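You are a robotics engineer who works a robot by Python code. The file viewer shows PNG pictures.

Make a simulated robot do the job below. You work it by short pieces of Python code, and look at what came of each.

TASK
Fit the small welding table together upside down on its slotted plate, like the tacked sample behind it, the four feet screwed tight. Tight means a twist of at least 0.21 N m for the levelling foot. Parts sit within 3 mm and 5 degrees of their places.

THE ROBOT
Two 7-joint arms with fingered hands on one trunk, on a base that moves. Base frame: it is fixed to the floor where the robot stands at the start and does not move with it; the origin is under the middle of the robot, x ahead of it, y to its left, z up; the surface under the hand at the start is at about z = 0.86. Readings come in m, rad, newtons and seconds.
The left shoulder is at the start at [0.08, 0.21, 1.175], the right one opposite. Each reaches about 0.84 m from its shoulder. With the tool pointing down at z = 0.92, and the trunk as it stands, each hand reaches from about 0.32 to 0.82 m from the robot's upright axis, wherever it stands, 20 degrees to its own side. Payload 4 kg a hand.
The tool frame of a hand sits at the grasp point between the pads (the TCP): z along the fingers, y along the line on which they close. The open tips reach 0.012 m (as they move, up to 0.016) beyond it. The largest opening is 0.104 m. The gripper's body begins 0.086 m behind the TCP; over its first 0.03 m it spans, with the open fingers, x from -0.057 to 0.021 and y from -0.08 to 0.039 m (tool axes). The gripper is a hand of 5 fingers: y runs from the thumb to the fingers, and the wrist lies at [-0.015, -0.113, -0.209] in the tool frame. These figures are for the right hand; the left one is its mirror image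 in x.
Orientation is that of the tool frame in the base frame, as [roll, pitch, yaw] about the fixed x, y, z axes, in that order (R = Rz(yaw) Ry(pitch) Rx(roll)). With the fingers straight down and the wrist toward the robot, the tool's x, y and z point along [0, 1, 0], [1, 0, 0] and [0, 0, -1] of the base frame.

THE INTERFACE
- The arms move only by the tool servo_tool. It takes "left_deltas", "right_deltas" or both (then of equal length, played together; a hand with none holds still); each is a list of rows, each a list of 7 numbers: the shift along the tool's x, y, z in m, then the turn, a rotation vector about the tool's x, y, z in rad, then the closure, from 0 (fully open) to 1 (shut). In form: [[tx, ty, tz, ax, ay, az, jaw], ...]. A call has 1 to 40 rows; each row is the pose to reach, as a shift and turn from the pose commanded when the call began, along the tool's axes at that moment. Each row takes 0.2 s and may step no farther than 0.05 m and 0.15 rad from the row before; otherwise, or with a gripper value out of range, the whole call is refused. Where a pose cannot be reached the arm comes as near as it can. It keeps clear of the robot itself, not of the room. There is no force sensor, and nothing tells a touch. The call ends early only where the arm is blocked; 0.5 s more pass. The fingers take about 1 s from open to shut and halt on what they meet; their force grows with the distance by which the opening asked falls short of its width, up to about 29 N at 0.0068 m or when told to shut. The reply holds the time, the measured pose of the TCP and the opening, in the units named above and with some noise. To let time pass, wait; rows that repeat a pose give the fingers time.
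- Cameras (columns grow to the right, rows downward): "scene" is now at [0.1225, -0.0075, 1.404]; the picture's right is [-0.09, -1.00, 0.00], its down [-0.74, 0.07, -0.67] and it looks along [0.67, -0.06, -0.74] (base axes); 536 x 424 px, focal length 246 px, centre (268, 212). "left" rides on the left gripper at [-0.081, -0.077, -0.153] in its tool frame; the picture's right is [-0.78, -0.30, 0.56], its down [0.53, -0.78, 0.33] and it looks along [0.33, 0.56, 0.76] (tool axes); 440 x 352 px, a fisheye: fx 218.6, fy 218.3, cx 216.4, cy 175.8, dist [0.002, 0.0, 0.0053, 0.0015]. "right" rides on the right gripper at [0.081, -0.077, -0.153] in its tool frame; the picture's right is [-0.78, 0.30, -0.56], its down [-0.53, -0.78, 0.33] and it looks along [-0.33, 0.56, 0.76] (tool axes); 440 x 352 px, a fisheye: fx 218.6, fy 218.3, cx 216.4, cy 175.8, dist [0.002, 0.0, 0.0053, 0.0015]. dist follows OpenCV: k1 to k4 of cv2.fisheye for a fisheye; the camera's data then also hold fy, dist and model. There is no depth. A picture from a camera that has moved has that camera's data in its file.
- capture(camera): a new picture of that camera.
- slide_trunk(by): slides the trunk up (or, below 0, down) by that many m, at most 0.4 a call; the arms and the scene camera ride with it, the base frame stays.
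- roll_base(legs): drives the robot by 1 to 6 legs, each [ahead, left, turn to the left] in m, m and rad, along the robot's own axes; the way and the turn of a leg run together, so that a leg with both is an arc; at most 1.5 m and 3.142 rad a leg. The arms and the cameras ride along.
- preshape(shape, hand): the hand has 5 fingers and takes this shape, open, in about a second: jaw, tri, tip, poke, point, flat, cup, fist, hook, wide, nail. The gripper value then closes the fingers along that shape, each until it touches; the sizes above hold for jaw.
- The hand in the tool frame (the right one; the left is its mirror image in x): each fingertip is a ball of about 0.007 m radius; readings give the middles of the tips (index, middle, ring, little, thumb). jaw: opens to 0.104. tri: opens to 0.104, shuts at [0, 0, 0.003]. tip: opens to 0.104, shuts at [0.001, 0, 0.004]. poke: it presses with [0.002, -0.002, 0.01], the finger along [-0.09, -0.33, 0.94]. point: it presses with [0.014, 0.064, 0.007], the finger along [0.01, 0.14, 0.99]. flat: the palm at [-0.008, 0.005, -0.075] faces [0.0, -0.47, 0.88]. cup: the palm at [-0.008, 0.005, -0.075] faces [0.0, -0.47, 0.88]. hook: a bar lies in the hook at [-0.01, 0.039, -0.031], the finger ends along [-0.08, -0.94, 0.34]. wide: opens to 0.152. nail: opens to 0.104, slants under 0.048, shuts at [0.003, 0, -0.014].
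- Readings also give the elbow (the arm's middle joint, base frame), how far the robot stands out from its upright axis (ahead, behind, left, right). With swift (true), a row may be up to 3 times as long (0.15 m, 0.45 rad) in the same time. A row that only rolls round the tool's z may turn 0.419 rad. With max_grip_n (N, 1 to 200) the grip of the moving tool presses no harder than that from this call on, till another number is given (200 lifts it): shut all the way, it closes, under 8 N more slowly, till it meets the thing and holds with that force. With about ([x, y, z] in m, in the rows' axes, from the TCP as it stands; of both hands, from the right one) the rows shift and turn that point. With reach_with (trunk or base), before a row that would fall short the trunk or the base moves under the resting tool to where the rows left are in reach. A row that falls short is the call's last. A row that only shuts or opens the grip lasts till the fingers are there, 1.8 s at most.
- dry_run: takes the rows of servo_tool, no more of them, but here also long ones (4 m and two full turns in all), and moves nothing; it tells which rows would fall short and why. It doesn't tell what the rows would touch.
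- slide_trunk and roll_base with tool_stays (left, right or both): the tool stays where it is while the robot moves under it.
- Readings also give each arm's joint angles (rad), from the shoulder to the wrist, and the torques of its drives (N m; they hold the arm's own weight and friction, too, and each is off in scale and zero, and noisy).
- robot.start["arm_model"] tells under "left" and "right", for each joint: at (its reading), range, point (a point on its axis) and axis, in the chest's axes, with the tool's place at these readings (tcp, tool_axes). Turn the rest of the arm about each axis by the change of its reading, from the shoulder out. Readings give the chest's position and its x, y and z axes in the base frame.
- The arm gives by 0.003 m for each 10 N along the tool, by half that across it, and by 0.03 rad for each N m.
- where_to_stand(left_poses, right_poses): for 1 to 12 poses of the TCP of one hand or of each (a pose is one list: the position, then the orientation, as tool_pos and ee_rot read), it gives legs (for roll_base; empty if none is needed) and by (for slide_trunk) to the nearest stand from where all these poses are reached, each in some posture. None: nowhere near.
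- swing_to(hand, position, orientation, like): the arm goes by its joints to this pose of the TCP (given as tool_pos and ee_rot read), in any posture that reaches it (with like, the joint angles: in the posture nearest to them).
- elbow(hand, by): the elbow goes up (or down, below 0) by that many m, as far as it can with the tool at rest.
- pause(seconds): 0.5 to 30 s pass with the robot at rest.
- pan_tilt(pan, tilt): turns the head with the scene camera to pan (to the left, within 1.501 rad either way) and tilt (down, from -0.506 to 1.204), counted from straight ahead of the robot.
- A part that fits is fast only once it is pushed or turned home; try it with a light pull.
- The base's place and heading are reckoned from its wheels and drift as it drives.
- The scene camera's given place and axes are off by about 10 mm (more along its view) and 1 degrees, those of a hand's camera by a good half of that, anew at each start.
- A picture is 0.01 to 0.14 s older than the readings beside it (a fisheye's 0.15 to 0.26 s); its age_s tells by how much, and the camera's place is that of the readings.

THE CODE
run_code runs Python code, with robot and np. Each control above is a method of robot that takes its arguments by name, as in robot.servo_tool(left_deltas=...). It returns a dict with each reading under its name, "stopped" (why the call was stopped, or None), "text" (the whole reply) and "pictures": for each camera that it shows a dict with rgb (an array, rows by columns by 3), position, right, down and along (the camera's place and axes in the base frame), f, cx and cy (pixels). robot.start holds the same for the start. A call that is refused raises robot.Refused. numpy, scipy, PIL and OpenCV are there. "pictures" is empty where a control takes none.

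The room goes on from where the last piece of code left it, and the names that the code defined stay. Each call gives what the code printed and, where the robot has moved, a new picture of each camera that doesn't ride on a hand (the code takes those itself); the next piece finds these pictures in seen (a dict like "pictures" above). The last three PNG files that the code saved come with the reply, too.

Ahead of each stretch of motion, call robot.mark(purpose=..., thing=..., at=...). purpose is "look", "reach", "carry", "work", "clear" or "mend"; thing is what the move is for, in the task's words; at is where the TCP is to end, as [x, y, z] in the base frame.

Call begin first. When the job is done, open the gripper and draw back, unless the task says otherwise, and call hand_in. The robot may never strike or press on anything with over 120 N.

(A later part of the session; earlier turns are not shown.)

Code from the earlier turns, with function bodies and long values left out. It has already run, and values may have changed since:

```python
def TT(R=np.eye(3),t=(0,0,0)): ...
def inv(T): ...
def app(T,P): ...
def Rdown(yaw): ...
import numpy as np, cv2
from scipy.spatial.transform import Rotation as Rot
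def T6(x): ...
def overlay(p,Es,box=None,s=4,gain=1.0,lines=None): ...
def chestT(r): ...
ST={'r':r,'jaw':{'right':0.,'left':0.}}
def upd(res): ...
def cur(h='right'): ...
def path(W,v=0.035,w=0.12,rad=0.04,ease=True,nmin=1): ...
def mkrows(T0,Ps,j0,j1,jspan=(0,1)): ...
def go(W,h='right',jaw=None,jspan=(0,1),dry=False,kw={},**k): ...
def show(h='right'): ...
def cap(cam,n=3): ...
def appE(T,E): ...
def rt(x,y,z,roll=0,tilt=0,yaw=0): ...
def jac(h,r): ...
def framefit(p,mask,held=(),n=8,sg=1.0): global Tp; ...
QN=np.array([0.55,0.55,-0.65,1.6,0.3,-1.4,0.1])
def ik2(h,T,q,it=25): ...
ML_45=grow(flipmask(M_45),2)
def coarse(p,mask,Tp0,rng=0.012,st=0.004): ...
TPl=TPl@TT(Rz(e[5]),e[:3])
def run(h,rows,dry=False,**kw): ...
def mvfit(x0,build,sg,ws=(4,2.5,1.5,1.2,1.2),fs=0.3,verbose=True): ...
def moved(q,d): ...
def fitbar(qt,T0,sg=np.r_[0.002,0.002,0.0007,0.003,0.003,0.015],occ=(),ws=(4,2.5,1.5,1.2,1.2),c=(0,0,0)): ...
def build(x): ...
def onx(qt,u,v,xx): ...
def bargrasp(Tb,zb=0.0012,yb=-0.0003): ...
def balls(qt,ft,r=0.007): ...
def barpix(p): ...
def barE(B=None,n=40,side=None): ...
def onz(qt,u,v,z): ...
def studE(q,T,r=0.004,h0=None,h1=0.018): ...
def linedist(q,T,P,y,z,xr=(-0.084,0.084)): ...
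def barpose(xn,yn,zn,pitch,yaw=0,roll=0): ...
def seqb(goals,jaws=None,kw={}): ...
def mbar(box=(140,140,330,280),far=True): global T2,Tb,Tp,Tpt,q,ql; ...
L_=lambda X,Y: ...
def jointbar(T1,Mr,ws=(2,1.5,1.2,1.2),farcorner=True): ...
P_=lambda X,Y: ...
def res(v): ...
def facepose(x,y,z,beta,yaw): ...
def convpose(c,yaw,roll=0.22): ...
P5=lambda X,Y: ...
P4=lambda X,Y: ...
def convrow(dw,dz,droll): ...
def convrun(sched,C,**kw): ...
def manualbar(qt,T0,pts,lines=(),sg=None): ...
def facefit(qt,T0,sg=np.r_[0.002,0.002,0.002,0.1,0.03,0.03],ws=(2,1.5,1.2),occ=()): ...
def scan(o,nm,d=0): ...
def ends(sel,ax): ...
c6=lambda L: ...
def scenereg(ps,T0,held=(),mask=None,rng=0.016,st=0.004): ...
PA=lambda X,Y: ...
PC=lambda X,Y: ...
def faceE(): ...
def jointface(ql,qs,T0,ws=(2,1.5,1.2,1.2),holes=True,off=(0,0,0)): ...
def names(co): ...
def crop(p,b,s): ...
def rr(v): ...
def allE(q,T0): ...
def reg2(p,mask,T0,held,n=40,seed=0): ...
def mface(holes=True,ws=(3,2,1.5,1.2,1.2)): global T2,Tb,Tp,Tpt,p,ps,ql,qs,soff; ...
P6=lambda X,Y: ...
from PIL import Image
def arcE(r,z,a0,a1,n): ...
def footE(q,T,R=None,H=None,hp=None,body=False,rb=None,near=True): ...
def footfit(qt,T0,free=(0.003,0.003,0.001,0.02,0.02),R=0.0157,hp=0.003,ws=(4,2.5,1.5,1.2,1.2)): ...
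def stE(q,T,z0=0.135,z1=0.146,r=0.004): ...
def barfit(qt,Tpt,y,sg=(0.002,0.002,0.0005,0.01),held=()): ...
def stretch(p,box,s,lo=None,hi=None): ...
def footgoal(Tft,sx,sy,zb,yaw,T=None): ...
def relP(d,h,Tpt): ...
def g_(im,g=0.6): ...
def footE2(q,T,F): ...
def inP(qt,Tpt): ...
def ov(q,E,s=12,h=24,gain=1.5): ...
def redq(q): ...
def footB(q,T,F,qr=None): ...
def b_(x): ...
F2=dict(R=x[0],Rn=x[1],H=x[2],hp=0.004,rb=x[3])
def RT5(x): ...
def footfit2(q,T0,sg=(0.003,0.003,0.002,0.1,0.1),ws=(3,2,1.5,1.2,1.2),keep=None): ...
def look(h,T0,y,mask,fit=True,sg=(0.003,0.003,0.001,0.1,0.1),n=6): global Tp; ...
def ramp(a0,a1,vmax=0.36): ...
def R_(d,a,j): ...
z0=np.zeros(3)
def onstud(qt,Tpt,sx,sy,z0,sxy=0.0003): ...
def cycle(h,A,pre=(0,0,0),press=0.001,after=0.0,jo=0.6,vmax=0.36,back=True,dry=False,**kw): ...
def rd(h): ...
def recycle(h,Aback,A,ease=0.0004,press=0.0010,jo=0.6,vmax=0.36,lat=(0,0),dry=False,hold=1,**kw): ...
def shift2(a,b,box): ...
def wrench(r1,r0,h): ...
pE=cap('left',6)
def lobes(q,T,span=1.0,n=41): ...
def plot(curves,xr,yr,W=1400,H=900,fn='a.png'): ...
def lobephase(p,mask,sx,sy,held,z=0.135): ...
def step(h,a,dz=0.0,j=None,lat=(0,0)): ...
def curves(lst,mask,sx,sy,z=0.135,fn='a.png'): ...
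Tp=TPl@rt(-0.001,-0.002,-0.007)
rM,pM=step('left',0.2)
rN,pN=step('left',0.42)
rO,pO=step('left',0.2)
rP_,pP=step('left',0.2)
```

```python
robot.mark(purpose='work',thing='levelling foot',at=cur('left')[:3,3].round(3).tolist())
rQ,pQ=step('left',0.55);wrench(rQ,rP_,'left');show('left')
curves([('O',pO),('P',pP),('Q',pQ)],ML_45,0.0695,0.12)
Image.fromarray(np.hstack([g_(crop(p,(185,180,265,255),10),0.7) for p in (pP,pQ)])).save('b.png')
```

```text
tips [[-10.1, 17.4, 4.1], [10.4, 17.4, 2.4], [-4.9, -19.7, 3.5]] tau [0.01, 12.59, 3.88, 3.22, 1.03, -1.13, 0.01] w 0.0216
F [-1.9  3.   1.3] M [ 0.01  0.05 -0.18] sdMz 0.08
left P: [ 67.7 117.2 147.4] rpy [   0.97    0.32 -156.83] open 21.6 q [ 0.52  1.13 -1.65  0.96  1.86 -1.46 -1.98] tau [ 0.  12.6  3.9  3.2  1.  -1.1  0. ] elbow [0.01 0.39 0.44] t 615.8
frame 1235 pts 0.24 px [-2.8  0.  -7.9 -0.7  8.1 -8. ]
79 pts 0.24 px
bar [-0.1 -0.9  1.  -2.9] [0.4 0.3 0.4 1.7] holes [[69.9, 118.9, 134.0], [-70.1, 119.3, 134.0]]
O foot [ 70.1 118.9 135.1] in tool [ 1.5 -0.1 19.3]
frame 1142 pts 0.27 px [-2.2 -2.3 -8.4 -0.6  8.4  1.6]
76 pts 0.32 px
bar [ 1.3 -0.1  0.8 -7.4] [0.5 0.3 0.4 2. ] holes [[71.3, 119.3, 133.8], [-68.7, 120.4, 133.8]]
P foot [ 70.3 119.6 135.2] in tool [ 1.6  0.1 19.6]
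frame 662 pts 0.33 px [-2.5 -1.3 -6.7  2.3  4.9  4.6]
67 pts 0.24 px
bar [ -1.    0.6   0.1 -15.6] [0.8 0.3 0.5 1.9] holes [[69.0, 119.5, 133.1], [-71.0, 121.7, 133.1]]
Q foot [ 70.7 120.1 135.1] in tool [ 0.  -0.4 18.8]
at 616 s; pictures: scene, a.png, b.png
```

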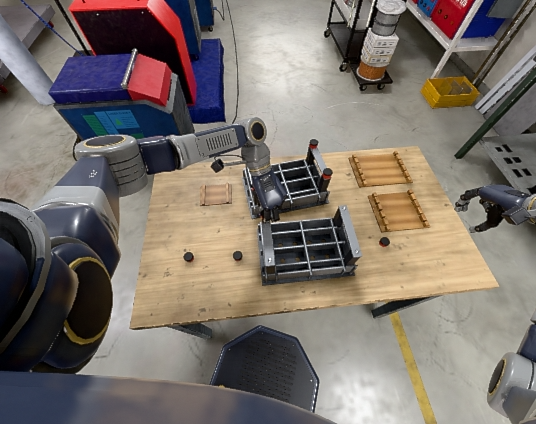

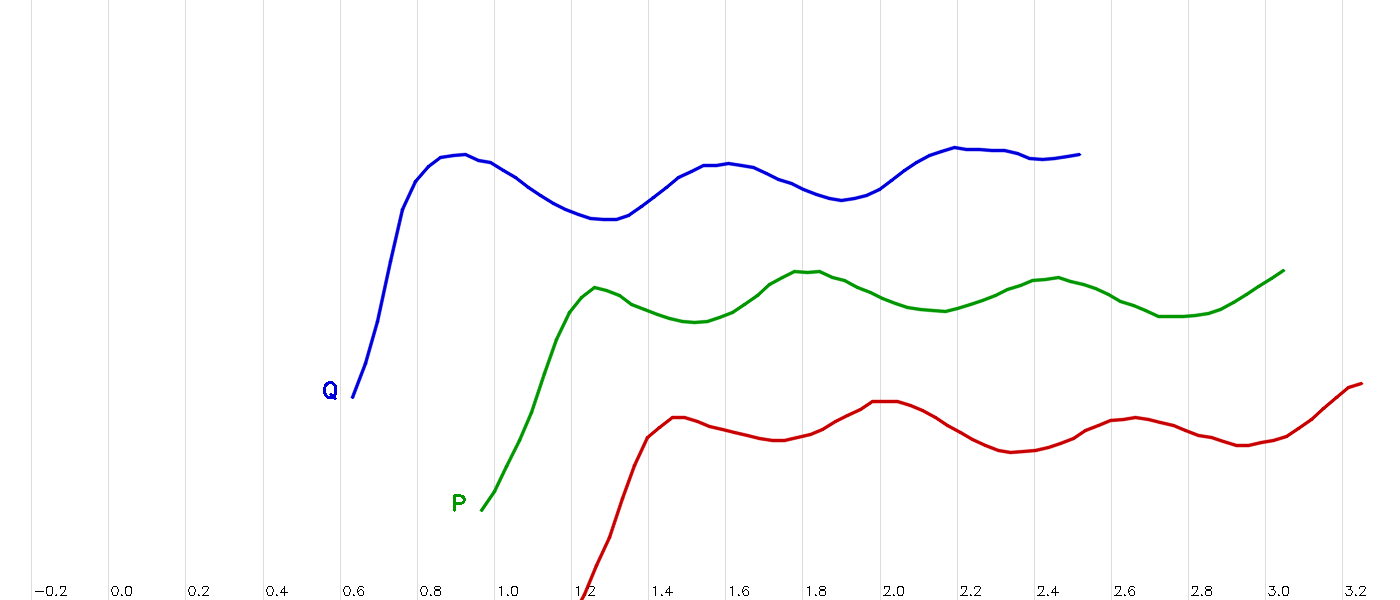

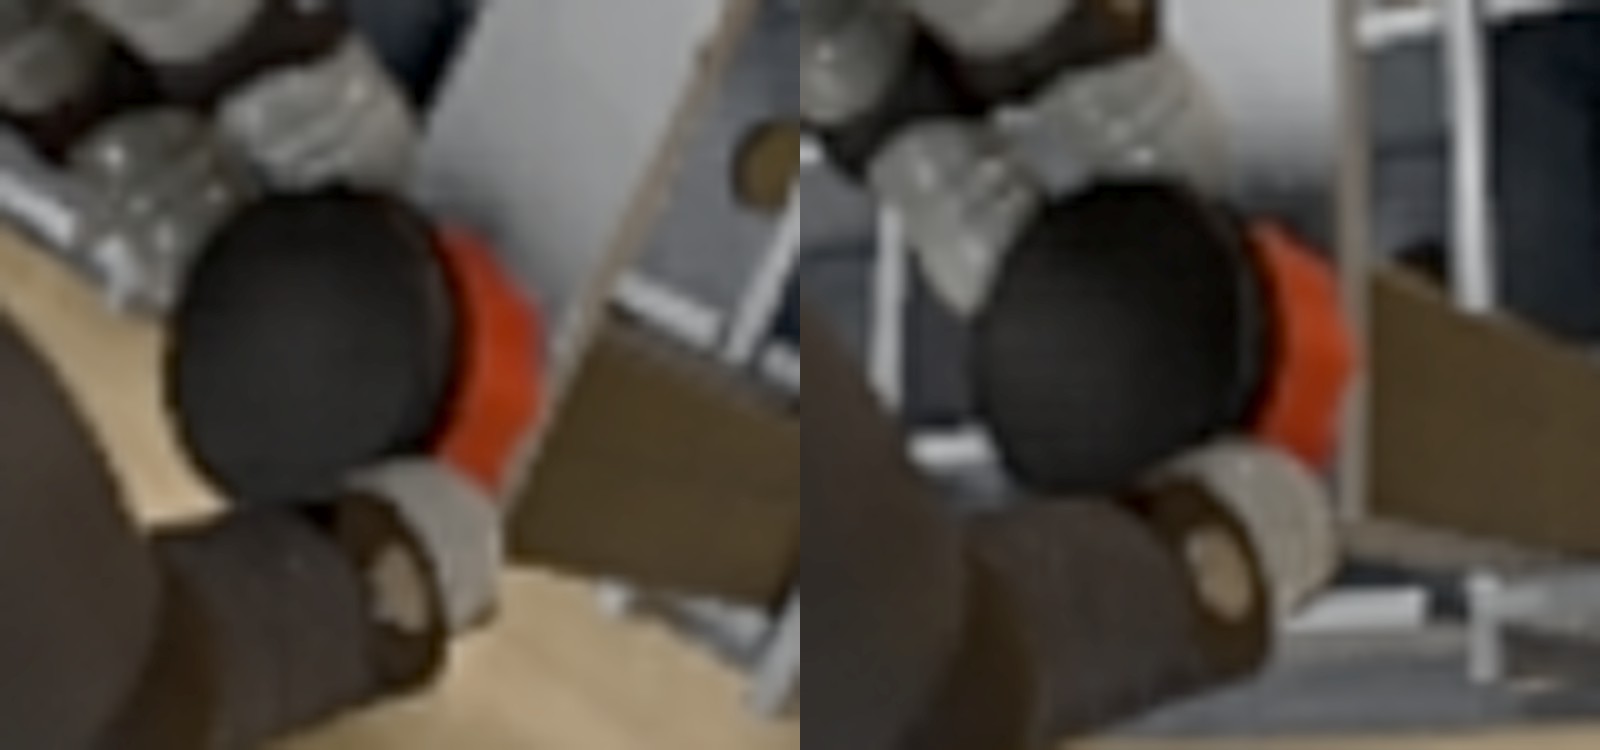

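```python
def avgr(rs,h):
    r=dict(rs[-1]);r[h+'_joint torques']=np.mean([x[h+'_joint torques'] for x in rs],0);return r
L_=[rQ]+[robot.pause(seconds=0.5) for i in range(2)]
for r in L_: print(r['left_joint torques'],np.array(r['left_fingertips'])[4]*1000)
robot.mark(purpose='clear',thing='levelling foot',at=cur('left')[:3,3].round(3).tolist())
run('left',[R_(z0,0,0.54),R_(z0,0,0.54)]);U_=[dict(ST['r'])]+[robot.pause(seconds=0.5) for i in range(1)]
for r in U_: print(r['left_joint torques'])
wrench(avgr(L_,'left'),avgr(U_,'left'),'left')
pR=cap('left',6)
curves([('P',pP),('Q',pQ),('R',pR)],ML_45,0.0695,0.12)
Image.fromarray(np.hstack([g_(crop(p,(185,180,265,255),10),0.7) for p in (pQ,pR)])).save('b.png')
```

```text
[0.01, 12.59, 3.88, 3.22, 1.03, -1.13, 0.01] [ -4.9 -19.7   3.5]
[0.13, 12.77, 3.81, 3.51, 1.2, -0.94, 0.0] [ -3.5 -20.7   2.9]
[-0.01, 12.69, 3.95, 3.32, 1.21, -0.82, -0.09] [ -3.  -20.5   2.9]
[0.74, 13.49, 4.04, 2.34, 0.76, -0.46, 0.11]
[0.81, 13.44, 4.17, 1.98, 0.76, -0.43, 0.09]
F [-2.5 -0.2  1. ] M [ 0.   -0.02 -0.24] sdMz 0.08
frame 1144 pts 0.27 px [-2.2 -2.3 -8.3 -0.1  6.4  2.7]
76 pts 0.28 px
bar [ 0.4 -0.1  0.6 -7.6] [0.6 0.3 0.5 1.9] holes [[70.4, 119.4, 133.6], [-69.5, 120.4, 133.6]]
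P foot [ 70.6 119.8 135.2] in tool [ 1.5 -0.1 19.4]
frame 665 pts 0.32 px [-2.5 -1.3 -6.7  2.4  3.6  4.8]
68 pts 0.25 px
bar [ -0.9   0.6   0.1 -15.2] [0.8 0.3 0.5 1.9] holes [[69.1, 119.6, 133.1], [-70.9, 121.7, 133.1]]
Q foot [ 70.9 120.2 135.1] in tool [-0.1 -0.5 18.7]
frame 671 pts 0.28 px [-2.5 -2.3 -8.5  3.9  2.7  1.9]
67 pts 0.23 px
bar [-0.9 -0.8  0.5  6.7] [0.7 0.3 0.5 1.9] holes [[69.1, 119.7, 133.5], [-70.9, 118.7, 133.5]]
R foot [ 71.3 120.  135.1] in tool [ 0.8 -1.6 18.6]
at 619 s; pictures: scene, a.png, b.png
```

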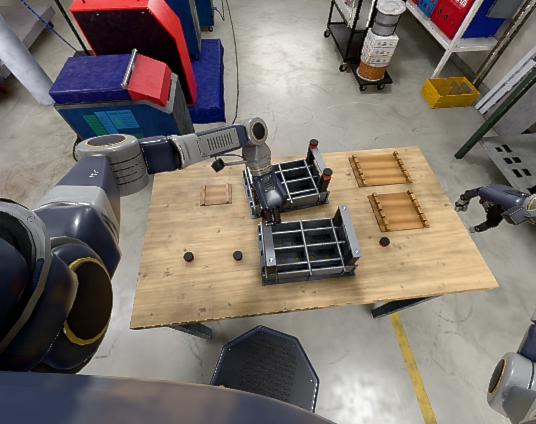

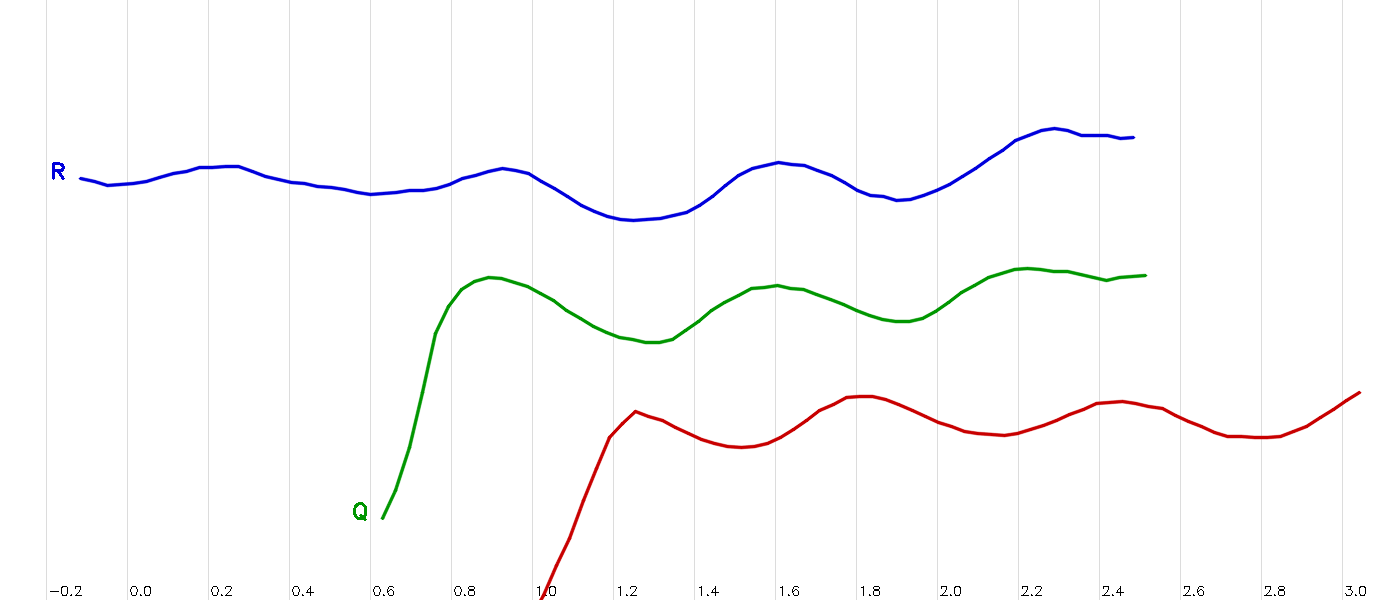

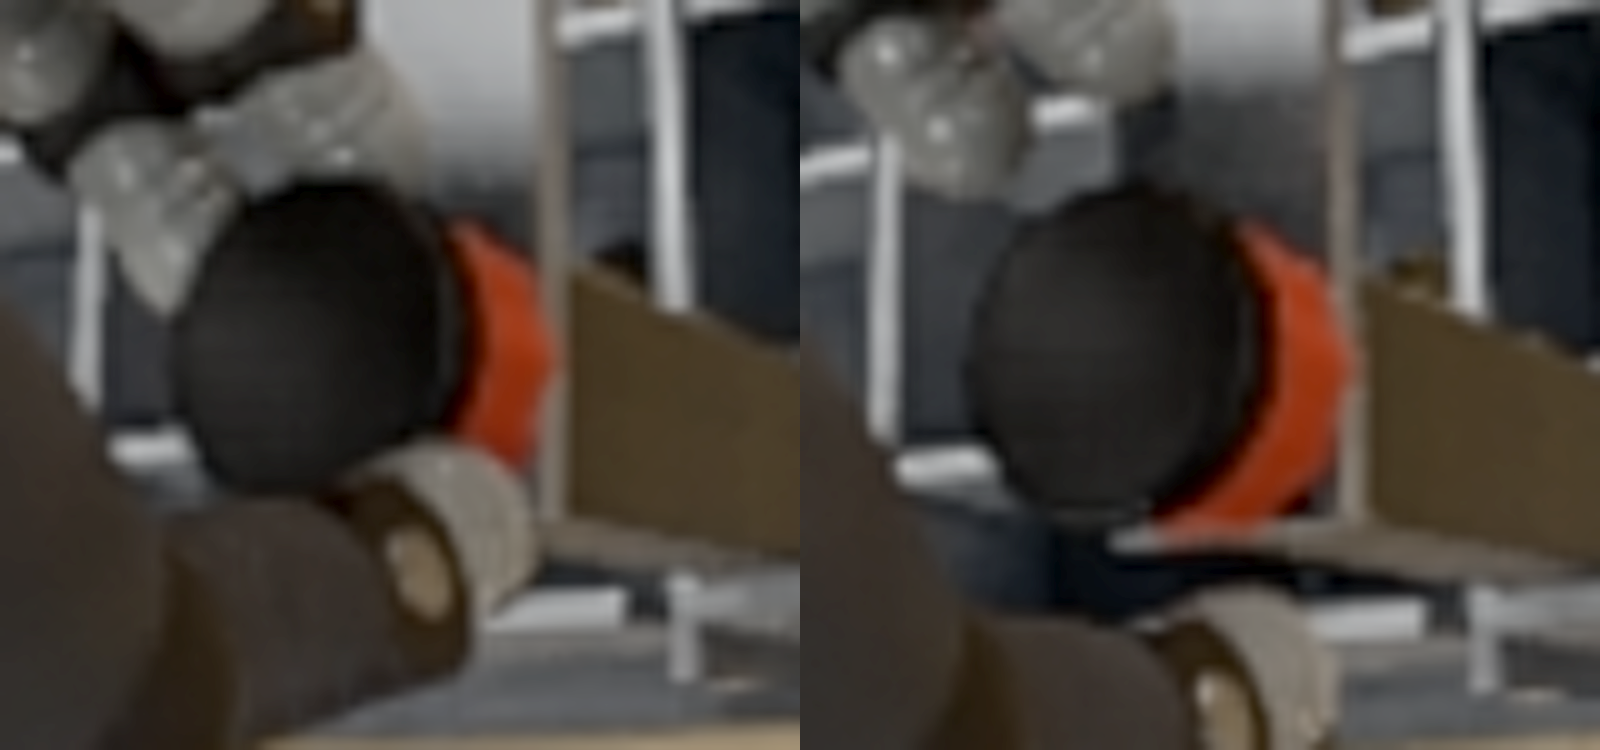

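```python
robot.mark(purpose='work',thing='levelling foot',at=cur('left')[:3,3].round(3).tolist())
u=(-0.0012,-0.0017,-0.0012)
run('left',[R_(u,-0.1,0.56),R_(u,-0.25,0.6),R_(u,-0.3,0.6),R_(u,-0.3,1.0),R_(u,-0.3,1.0)],max_grip_n=28);rS=dict(ST['r']);rd('left');pS=cap('left',6)
curves([('R',pR),('S',pS)],ML_45,0.0695,0.12)
Image.fromarray(np.hstack([g_(crop(p,(185,180,265,255),10),0.7) for p in (pR,pS)])).save('b.png')
```

```text
tips [[-9.0, 18.5, 4.0], [9.9, 19.4, 3.2], [0.5, -19.1, 3.6]] tau [0.99, 12.44, 4.63, 2.67, 0.78, -0.32, 0.11] w 0.0212
frame 672 pts 0.29 px [-2.5 -2.3 -8.7  4.8  2.6  1.5]
67 pts 0.22 px
bar [-1.  -0.7  0.5  7.1] [0.7 0.3 0.5 1.9] holes [[69.0, 119.8, 133.5], [-71.0, 118.8, 133.5]]
R foot [ 71.3 120.2 135.1] in tool [ 0.8 -1.5 18.7]
frame 889 pts 0.28 px [-2.6 -1.7 -6.8  2.3  2.1  2.4]
79 pts 0.27 px
bar [-0.2 -0.2  0.9 12.4] [0.3 0.2 0.4 1.8] holes [[69.8, 120.7, 133.9], [-70.2, 119.0, 133.9]]
S foot [ 70.8 121.  135.1] in tool [ 1.   0.6 19.7]
at 621 s; pictures: scene, a.png, b.png
```

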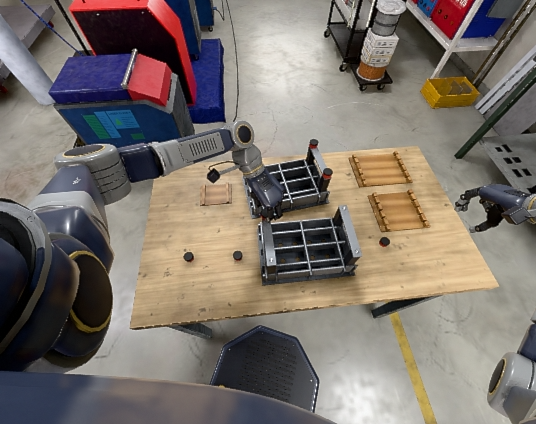

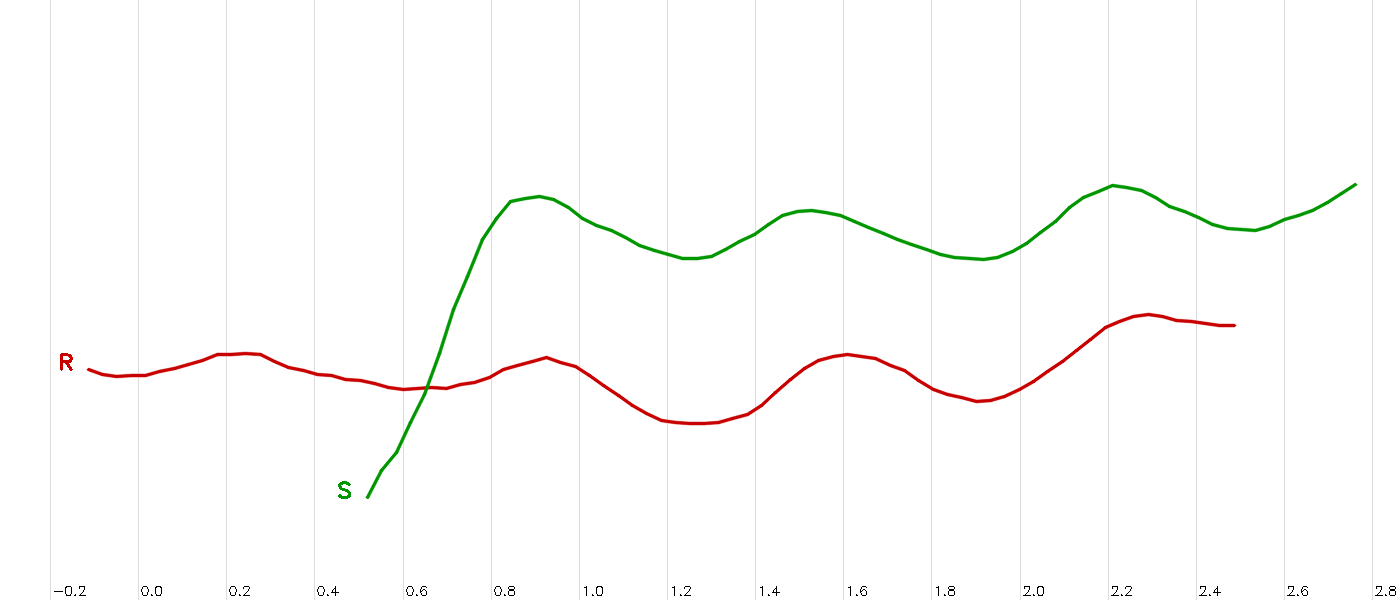

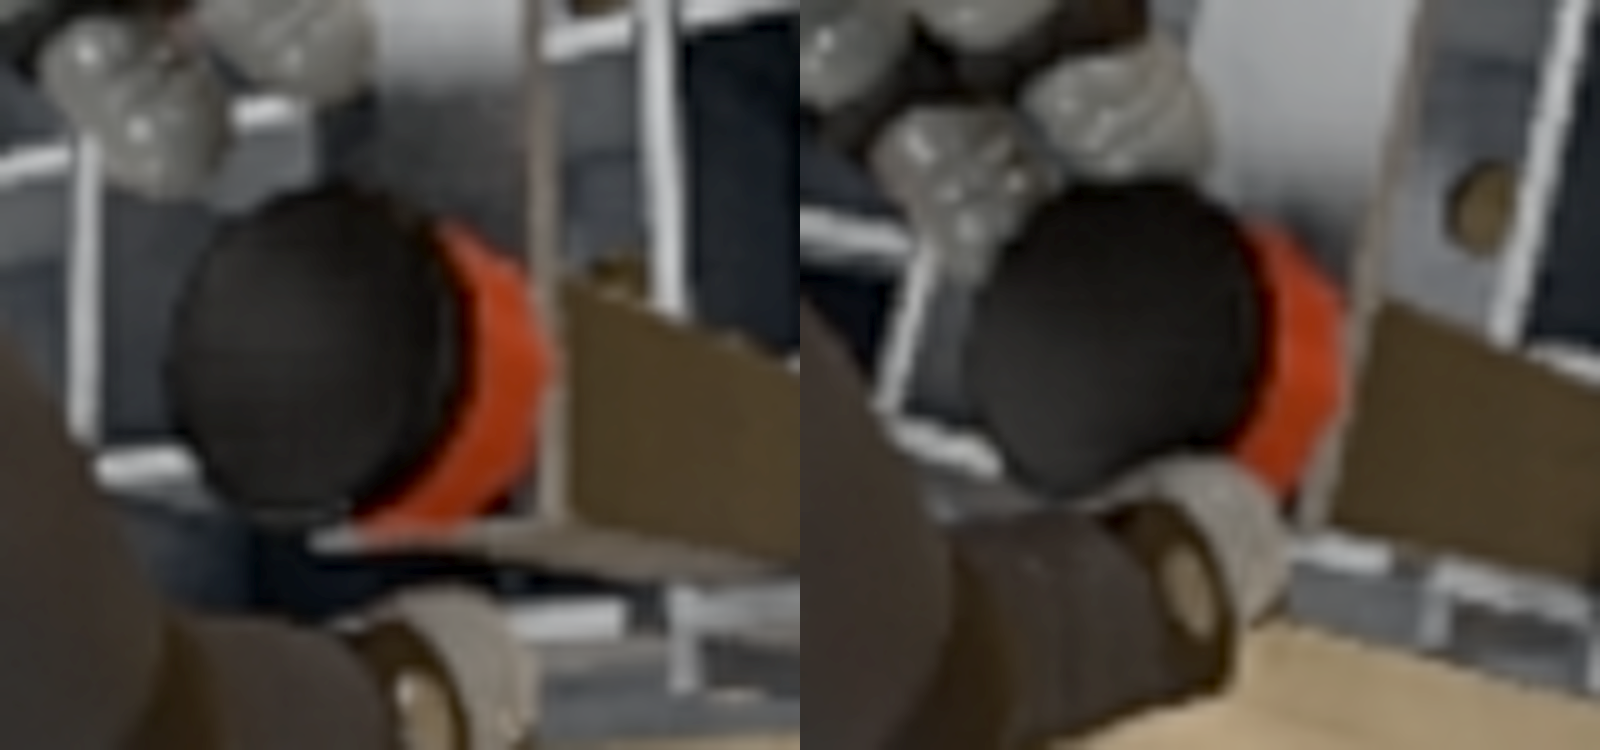

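```python
run('left',[R_(z0,0.16,1),R_(z0,0.34,1),R_(z0,0.42,1)]);rT=dict(ST['r']);rd('left');pT=cap('left',6)
wrench(rT,avgr(U_,'left'),'left');show('left')
curves([('R',pR),('S',pS),('T',pT)],ML_45,0.0695,0.12)
Image.fromarray(np.hstack([g_(crop(p,(185,180,265,255),10),0.7) for p in (pS,pT)])).save('b.png')
```

```text
tips [[-8.0, 18.9, 4.2], [10.0, 15.2, 3.6], [-7.7, -18.6, 3.0]] tau [0.49, 13.27, 3.35, 2.04, 0.47, -1.43, 0.08] w 0.0196
F [-1.6  2.8  0.8] M [ 0.08  0.   -0.24] sdMz 0.08
left P: [ 68.6 118.1 148.8] rpy [   0.74    0.26 -164.23] open 19.6 q [ 0.46  1.14 -1.66  0.91  1.86 -1.52 -2.08] tau [ 0.5 13.3  3.4  2.   0.5 -1.4  0.1] elbow [0.02 0.38 0.45] t 622.4
frame 670 pts 0.29 px [-2.5 -2.3 -8.5  3.7  2.   1.8]
67 pts 0.23 px
bar [-0.9 -0.8  0.5  7.2] [0.7 0.3 0.5 1.9] holes [[69.1, 119.7, 133.5], [-70.9, 118.7, 133.5]]
R foot [ 71.4 120.  135.1] in tool [ 0.7 -1.6 18.5]
frame 890 pts 0.29 px [-2.5 -1.7 -6.6  1.6  1.7  2.6]
78 pts 0.25 px
bar [-0.3 -0.3  0.9 12.4] [0.4 0.3 0.4 1.8] holes [[69.7, 120.6, 133.9], [-70.3, 118.9, 133.9]]
S foot [ 70.9 120.9 135.1] in tool [ 0.9  0.6 19.6]
frame 723 pts 0.31 px [-2.6 -1.1 -8.7  3.7  1.3 -7.5]
67 pts 0.30 px
bar [-3.   1.7  0.2 -6.7] [0.6 0.2 0.4 1.9] holes [[67.0, 121.3, 133.2], [-73.0, 122.2, 133.2]]
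T foot [ 70.8 121.7 135.1] in tool [-0.2  0.1 20.3]
at 622 s; pictures: scene, a.png, b.png
```

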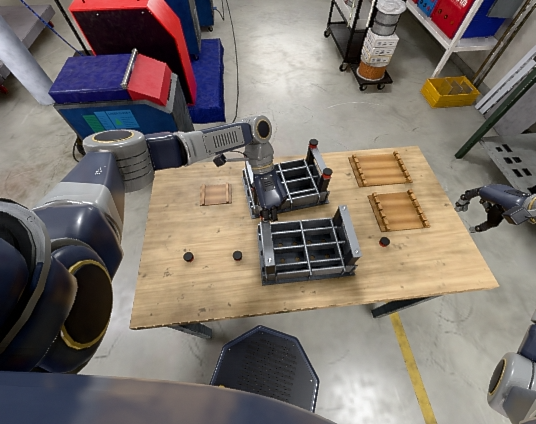

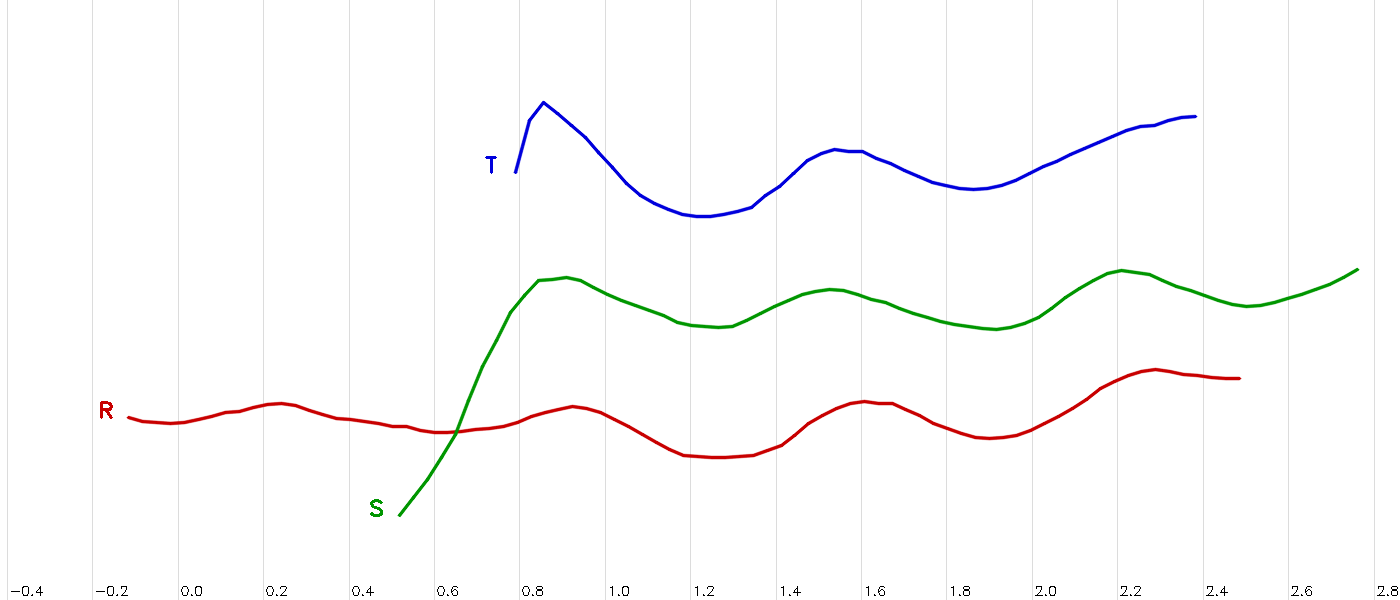

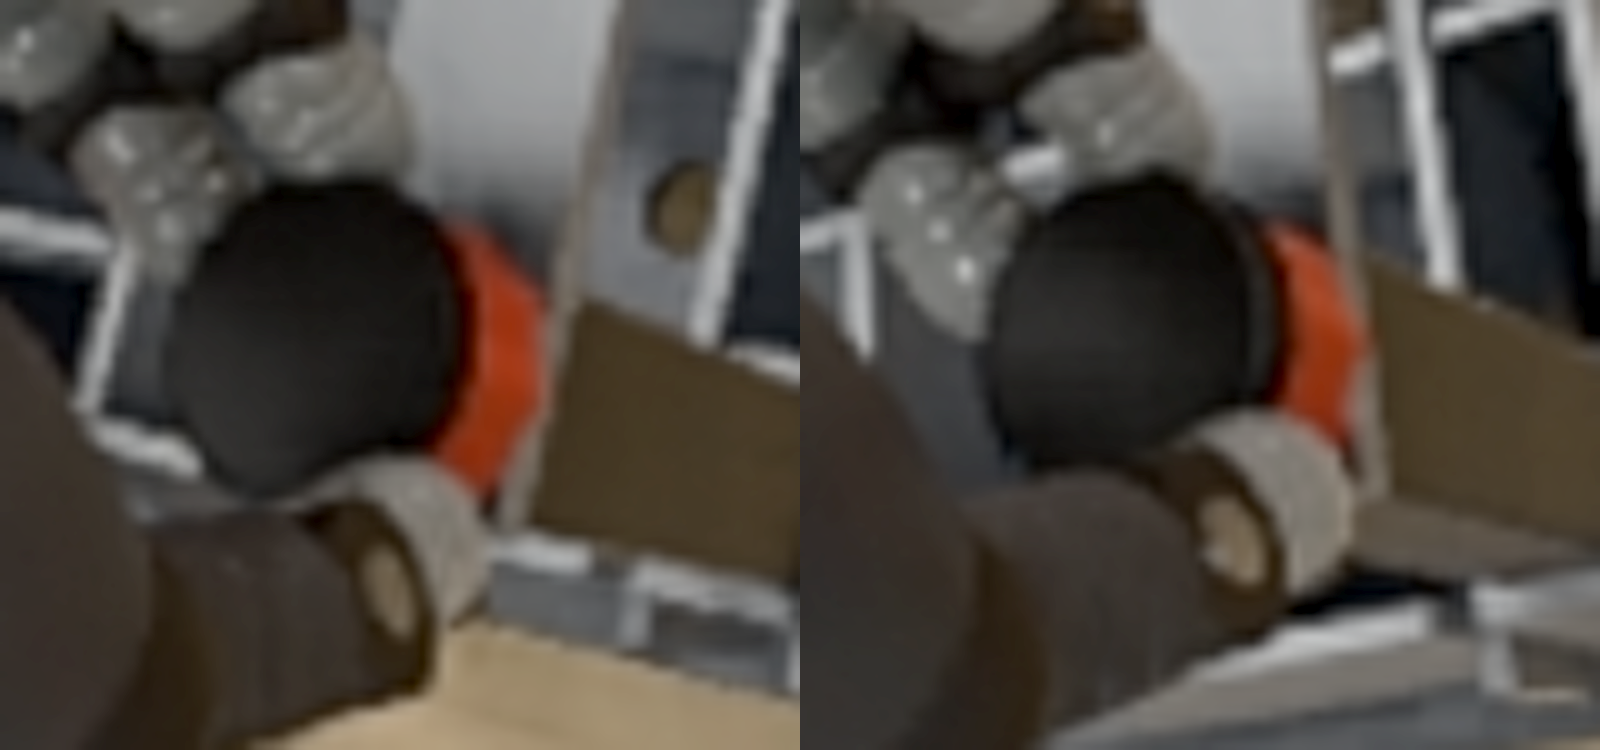

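```python
robot.mark(purpose='clear',thing='levelling foot',at=cur('left')[:3,3].round(3).tolist())
run('left',[R_(z0,0,0.54),R_(z0,0,0.54)],max_grip_n=20);rU=dict(ST['r']);rd('left');wrench(rT,rU,'left')
pU=cap('left',6)
curves([('R',pR),('T',pT),('U',pU)],ML_45,0.0695,0.12)
J=jac('left',rU);Rt=(inv(TPl)@cur('left'))[:3,:3];print(np.c_[J[:,:3]@Rt,J[:,3:]@Rt].round(3))
print(np.array(rT['left_joint torques'])-np.array(rU['left_joint torques']),np.array(rT['left_joint angles'])-np.array(rU['left_joint angles']))
print(robot.start['arm_model']['left']['range'],robot.start['arm_model']['right']['range'],QN)
```

```text
tips [[-9.9, 31.4, 4.4], [9.2, 31.2, 4.4], [-1.3, -32.4, 2.7]] tau [0.74, 13.85, 4.01, 2.05, 0.73, -0.55, 0.13] w 0.0486
F [-1.6  2.4  0.3] M [ 0.06  0.   -0.25] sdMz 0.08
frame 673 pts 0.29 px [-2.6 -2.3 -8.7  5.   2.7  0.7]
67 pts 0.22 px
bar [-1.  -0.7  0.5  7.9] [0.7 0.3 0.5 1.9] holes [[69.0, 119.9, 133.5], [-71.0, 118.8, 133.5]]
R foot [ 71.2 120.2 135.1] in tool [ 0.8 -1.5 18.7]
frame 725 pts 0.31 px [-2.6 -1.1 -8.7  4.7  1.6 -7.7]
68 pts 0.32 px
bar [-2.8  2.   0.3 -7. ] [0.6 0.3 0.5 1.9] holes [[67.2, 121.5, 133.3], [-72.8, 122.4, 133.3]]
T foot [ 70.8 121.9 135.1] in tool [-0.3  0.  20.3]
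frame 735 pts 0.27 px [-2.1 -1.  -8.9  7.   2.9  1.2]
69 pts 0.32 px
bar [-2.1 -0.4  0.5  4. ] [0.5 0.2 0.4 2.1] holes [[67.9, 119.9, 133.5], [-72.1, 119.3, 133.5]]
U foot [ 70.8 120.3 135.1] in tool [ 2.2  0.7 19.9]
[[-0.255 -0.293 -0.002  0.013 -0.004 -1.   ]
 [ 0.087 -0.416 -0.305  0.98   0.197  0.012]
 [ 0.275 -0.046 -0.212 -0.174  0.891 -0.419]
 [ 0.102  0.284 -0.103 -0.179  0.39   0.903]
 [ 0.115  0.187 -0.092 -0.868  0.37  -0.331]
 [ 0.205 -0.096  0.066  0.495  0.696 -0.52 ]
 [-0.035  0.012 -0.009 -0.    -0.599 -0.801]]
[-0.25 -0.58 -0.66 -0.01 -0.26 -0.88 -0.05] [0.003 0.    0.    0.007 0.    0.003 0.003]
[[-1.8675, 1.8675], [-1.15192, 2.16421], [-2.56563, 2.56563], [0.03491, 2.56563], [-2.86234, 2.86234], [-2.00713, 2.00713], [-3.00197, 3.00197]] [[-1.8675, 1.8675], [-1.15192, 2.16421], [-2.56563, 2.56563], [0.03491, 2.56563], [-2.86234, 2.86234], [-2.00713, 2.00713], [-3.00197, 3.00197]] [ 0.55  0.55 -0.65  1.6   0.3  -1.4   0.1 ]
at 624 s; pictures: scene, a.png
```

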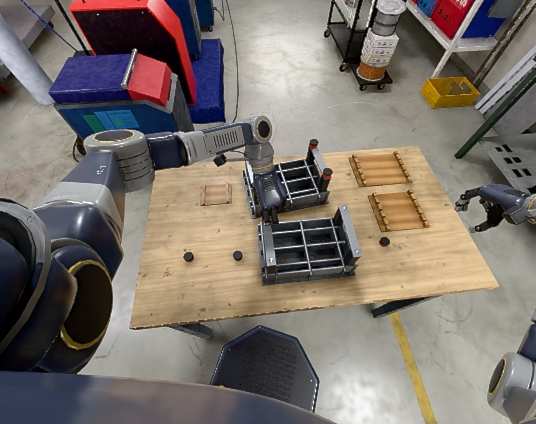

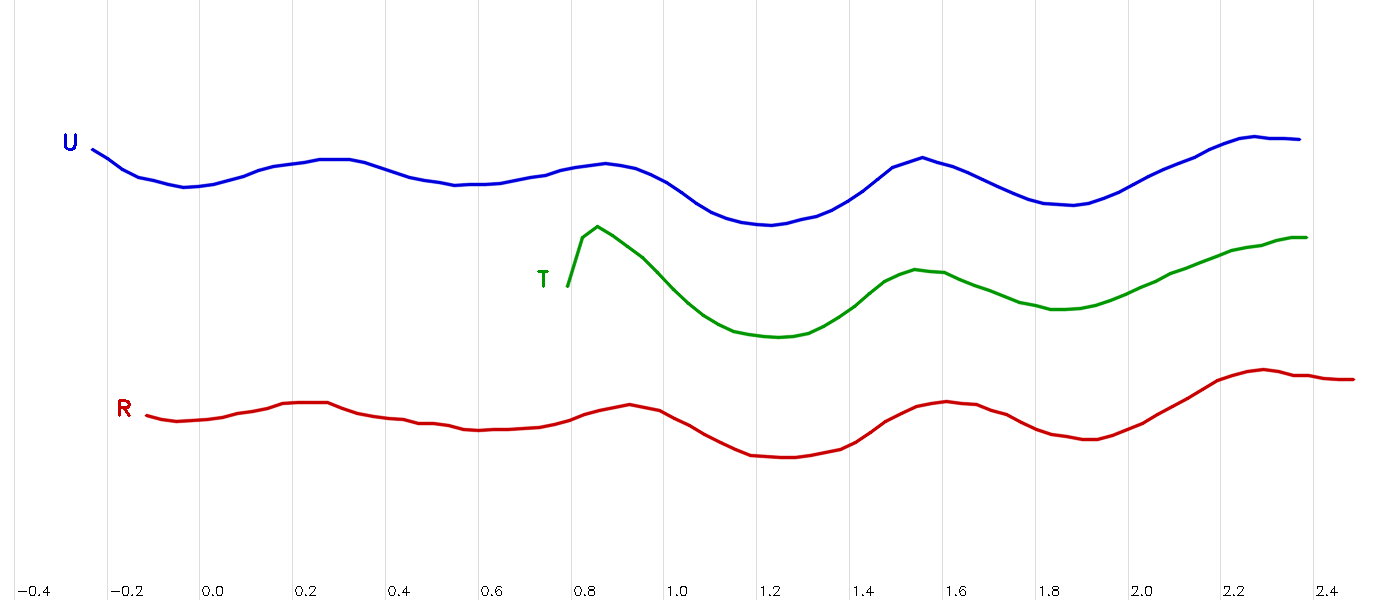

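```python
def Rlean(psi,al): return Rdown(psi)@Rot.from_rotvec([0,al,0]).as_matrix()
def leanpose(h,x,y,z,psi,al,T=None,pt=(0,0,0.0035)):
    T=Tp if T is None else T;R=Rlean(psi,al);return T@TT(R,np.array([x,y,z])-R@np.array(pt))
Tp=TPl@rt(-0.001,-0.002,-0.007)
Tc=chestT(ST['r']);print('chest in P',app(inv(TPl),Tc[:3,3]))
for h,al in(('left',-0.9),('right',0.9)):
    for nm,(x,y) in dict(FL=(.07,.12),NL=(-.07,.12),FR=(.07,-.12),NR=(-.07,-.12)).items():
        o=[]
        for psi in np.arange(-2.4,2.5,0.4):
            q,e,mg,P=ik2(h,inv(Tc)@leanpose(h,x,y,0.152,psi,al),QN,80)
            if e<0.001 and mg>0.15:o.append('%.1f(%.2f)'%(psi,mg))
        print(h,nm,' '.join(o))
```

```text
chest in P [-0.4076  0.1688  0.5717]
left FL -1.2(0.40) -0.8(0.59) -0.4(0.84) -0.0(0.90) 0.4(0.72) 0.8(0.43) 1.2(0.20)
left NL -1.6(0.20) -1.2(0.29) -0.8(0.43) -0.4(0.67) -0.0(0.42) 0.4(0.28)
left FR -0.8(0.71) -0.4(1.07) -0.0(1.20) 0.4(0.54) 0.8(0.15)
left NR -1.6(0.22) -1.2(0.88) -0.8(1.23) -0.4(1.12) -0.0(0.84) 0.4(0.27)
right FL -1.2(0.33) -0.8(0.90) -0.4(1.20) -0.0(1.12) 0.4(0.71)
right NL -1.6(0.19) -0.8(0.40) -0.4(0.65) -0.0(0.91) 0.4(0.78) 0.8(0.59) 1.2(0.38)
right FR -1.6(0.49) -1.2(1.08) -0.8(1.14) -0.4(1.12) -0.0(0.75)
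right NR -2.0(0.33) -1.6(0.22) -1.2(0.59) -0.8(0.76) -0.4(0.74) -0.0(0.51) 0.4(0.35) 0.8(0.20)
at 624 s; pictures: none, as the robot has not moved
```

```python
def rollP(C,a): return C@T6(np.r_[0,0,0,0,0,a])
C=cur('left');U1=C@T6(np.r_[0,0,-0.030,0,0,-0.25])
Ps=path([C,C@T6(np.r_[0,0,-0.020,0,0,-0.05]),U1],v=0.015,w=0.13,ease=False)
Ps+=[rollP(U1,-a) for a in (0.28,0.62,0.96,1.24)]
AL=-0.9;PSI=-0.3
H2=leanpose('left',0.070,0.120,0.187,PSI,AL)
Ps+=path([Ps[-1],H2],v=0.03,w=0.135)
rows=mkrows(C,Ps,0.54,0.3)
print(len(rows));run('left',rows,dry=True)
```

```text
19
19 every row is in reach
left fingertips at the last pose, as now bent (base frame): [[0.73, -0.268, 1.055], [0.725, -0.278, 1.041], [0.733, -0.345, 1.065], [0.728, -0.357, 1.06], [0.783, -0.302, 1.049]]
at 624 s; pictures: scene
```

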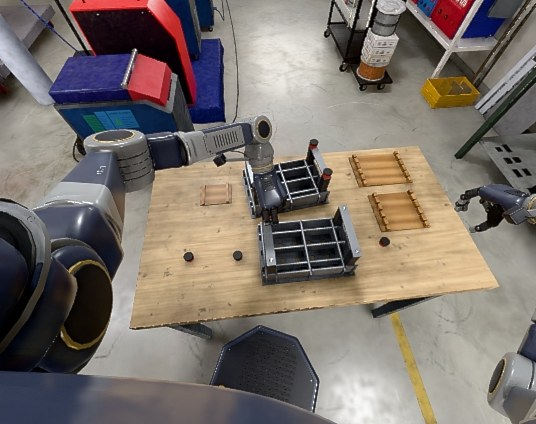

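```python
robot.mark(purpose='reach',thing='levelling foot',at=leanpose('left',0.070,0.120,0.152,PSI,AL)[:3,3].round(3).tolist())
rows=mkrows(C,Ps,0.54,0.2,(0.2,1))
run('left',rows);upd(robot.preshape(shape='tip',hand='left'));ST['jaw']['left']=0.0;show('left')
print(ST['r']['left_fingertips'])
pV=cap('left',6)
Image.fromarray(crop(pV,(0,0,440,352),2.5)).save('a.png')
```

```text
left P: [ 69.6 120.  181.6] rpy [-51.45  -0.31 -17.44] open 98.4 q [ 1.57  0.73 -2.    1.62  1.48 -0.42  0.18] tau [0.8 6.3 3.9 5.6 0.4 0.5 0. ] elbow [-0.2   0.54  0.36] t 629.3
[[-0.0026, 0.0582, 0.0028], [0.0088, -0.0031, -0.0423], [0.024, -0.0063, -0.0544], [0.0354, -0.0076, -0.0624], [-0.0001, -0.0585, 0.0021]]
at 629 s; pictures: scene, a.png
```

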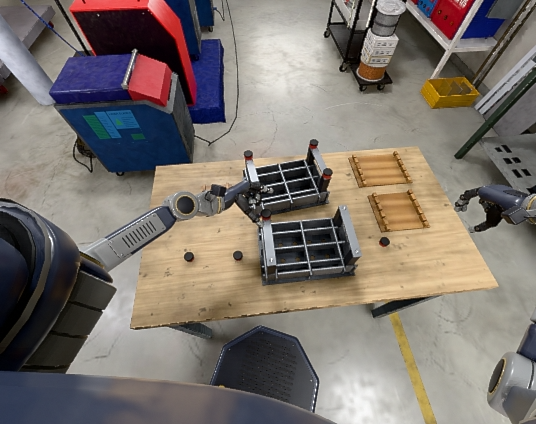

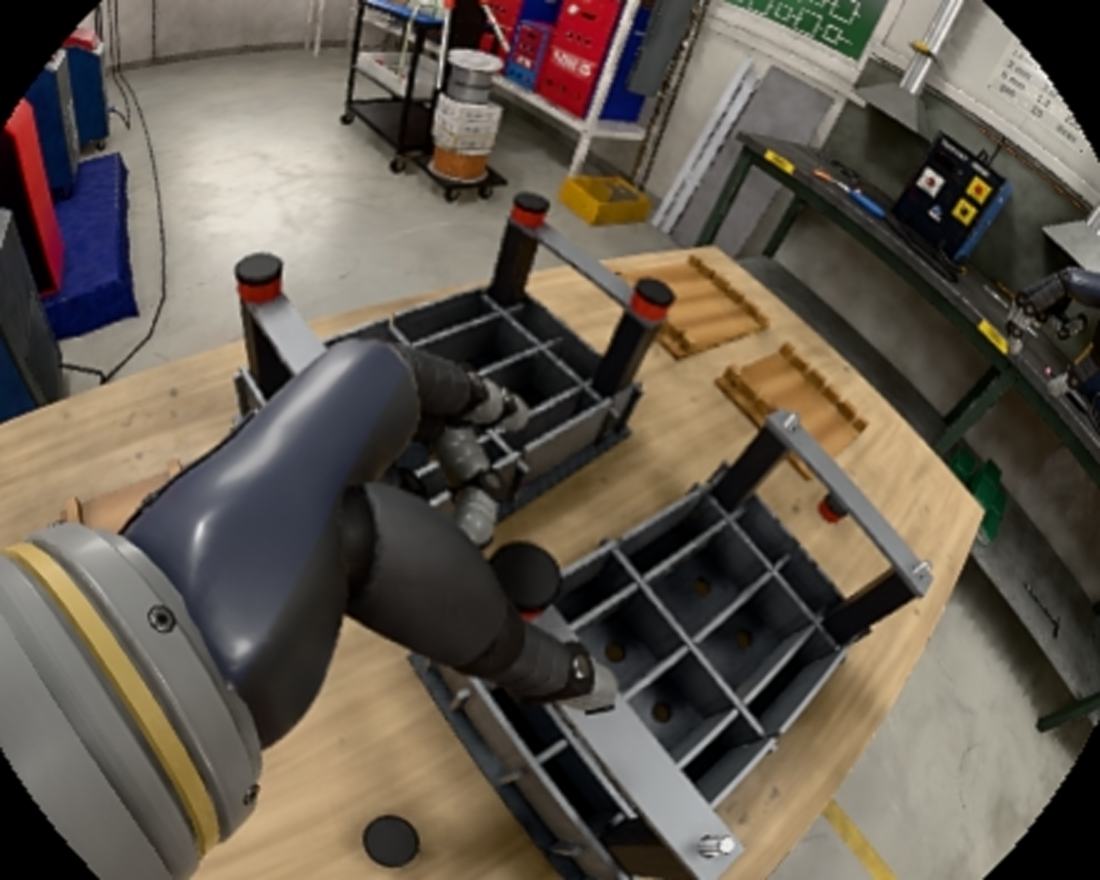

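```python
MT=ML_45.copy();MT[150:215,150:215]=True;MT[215:290,150:252]=True
Tp=coarse(pV,MT,Tp,rng=0.004,st=0.004);qtV,TptV,Ev=framefit(pV,MT)
qtV['mask']=None
E=footE2(qtV,TptV@rt(0.0704,0.1192,0.1334),F2)
Image.fromarray(overlay(qtV,[E,appE(TptV@rt(0,0.12,0.129),barE())],(170,190,310,352),6,1.6)).save('a.png')
PTL=(0.0003,-0.0005,0.0033)
G=leanpose('left',0.0704,0.1192,0.1508,PSI,AL,pt=PTL)
go([G],'left',jaw=0.56,jspan=(0,0.7),v=0.012);show('left')
pW=cap('left',6);qtW,TptW,Ev=framefit(pW,MT);qtW['mask']=None
ft=np.array(ST['r']['left_fingertips']);print((app(inv(TptW),ft)*1000).round(1))
E=footE2(qtW,TptW@rt(0.0704,0.1192,0.1334),F2)
Image.fromarray(np.hstack([overlay(qtW,[E,balls(qtW,ft[[0,4]])],(180,170,270,270),9,1.6),g_(crop(pW,(180,170,270,270),9))])).save('b.png')
```

```text
coarse 1655 368 0.3
frame 1251 pts 0.23 px [  3.6  -4.8  -6.9 -11.8 -13.6  12.1]
left P: [ 72.2 120.  145.1] rpy [-51.92  -0.9  -16.44] open 47.1 q [ 1.6   0.63 -2.01  1.5   1.6  -0.42 -0.05] tau [0.6 5.4 3.1 6.1 0.2 0.4 0.1] elbow [-0.21  0.51  0.34] t 630.8
frame 1333 pts 0.22 px [  2.1  -5.3  -9.2 -10.6 -15.8  13.2]
[[100.3 109.9 151.5]
 [ 82.3 163.1 175.2]
 [ 84.3 178.3 168.6]
 [ 86.9 191.4 164.6]
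 [ 42.  129.4 151. ]]
at 631 s; pictures: scene, a.png, b.png
```

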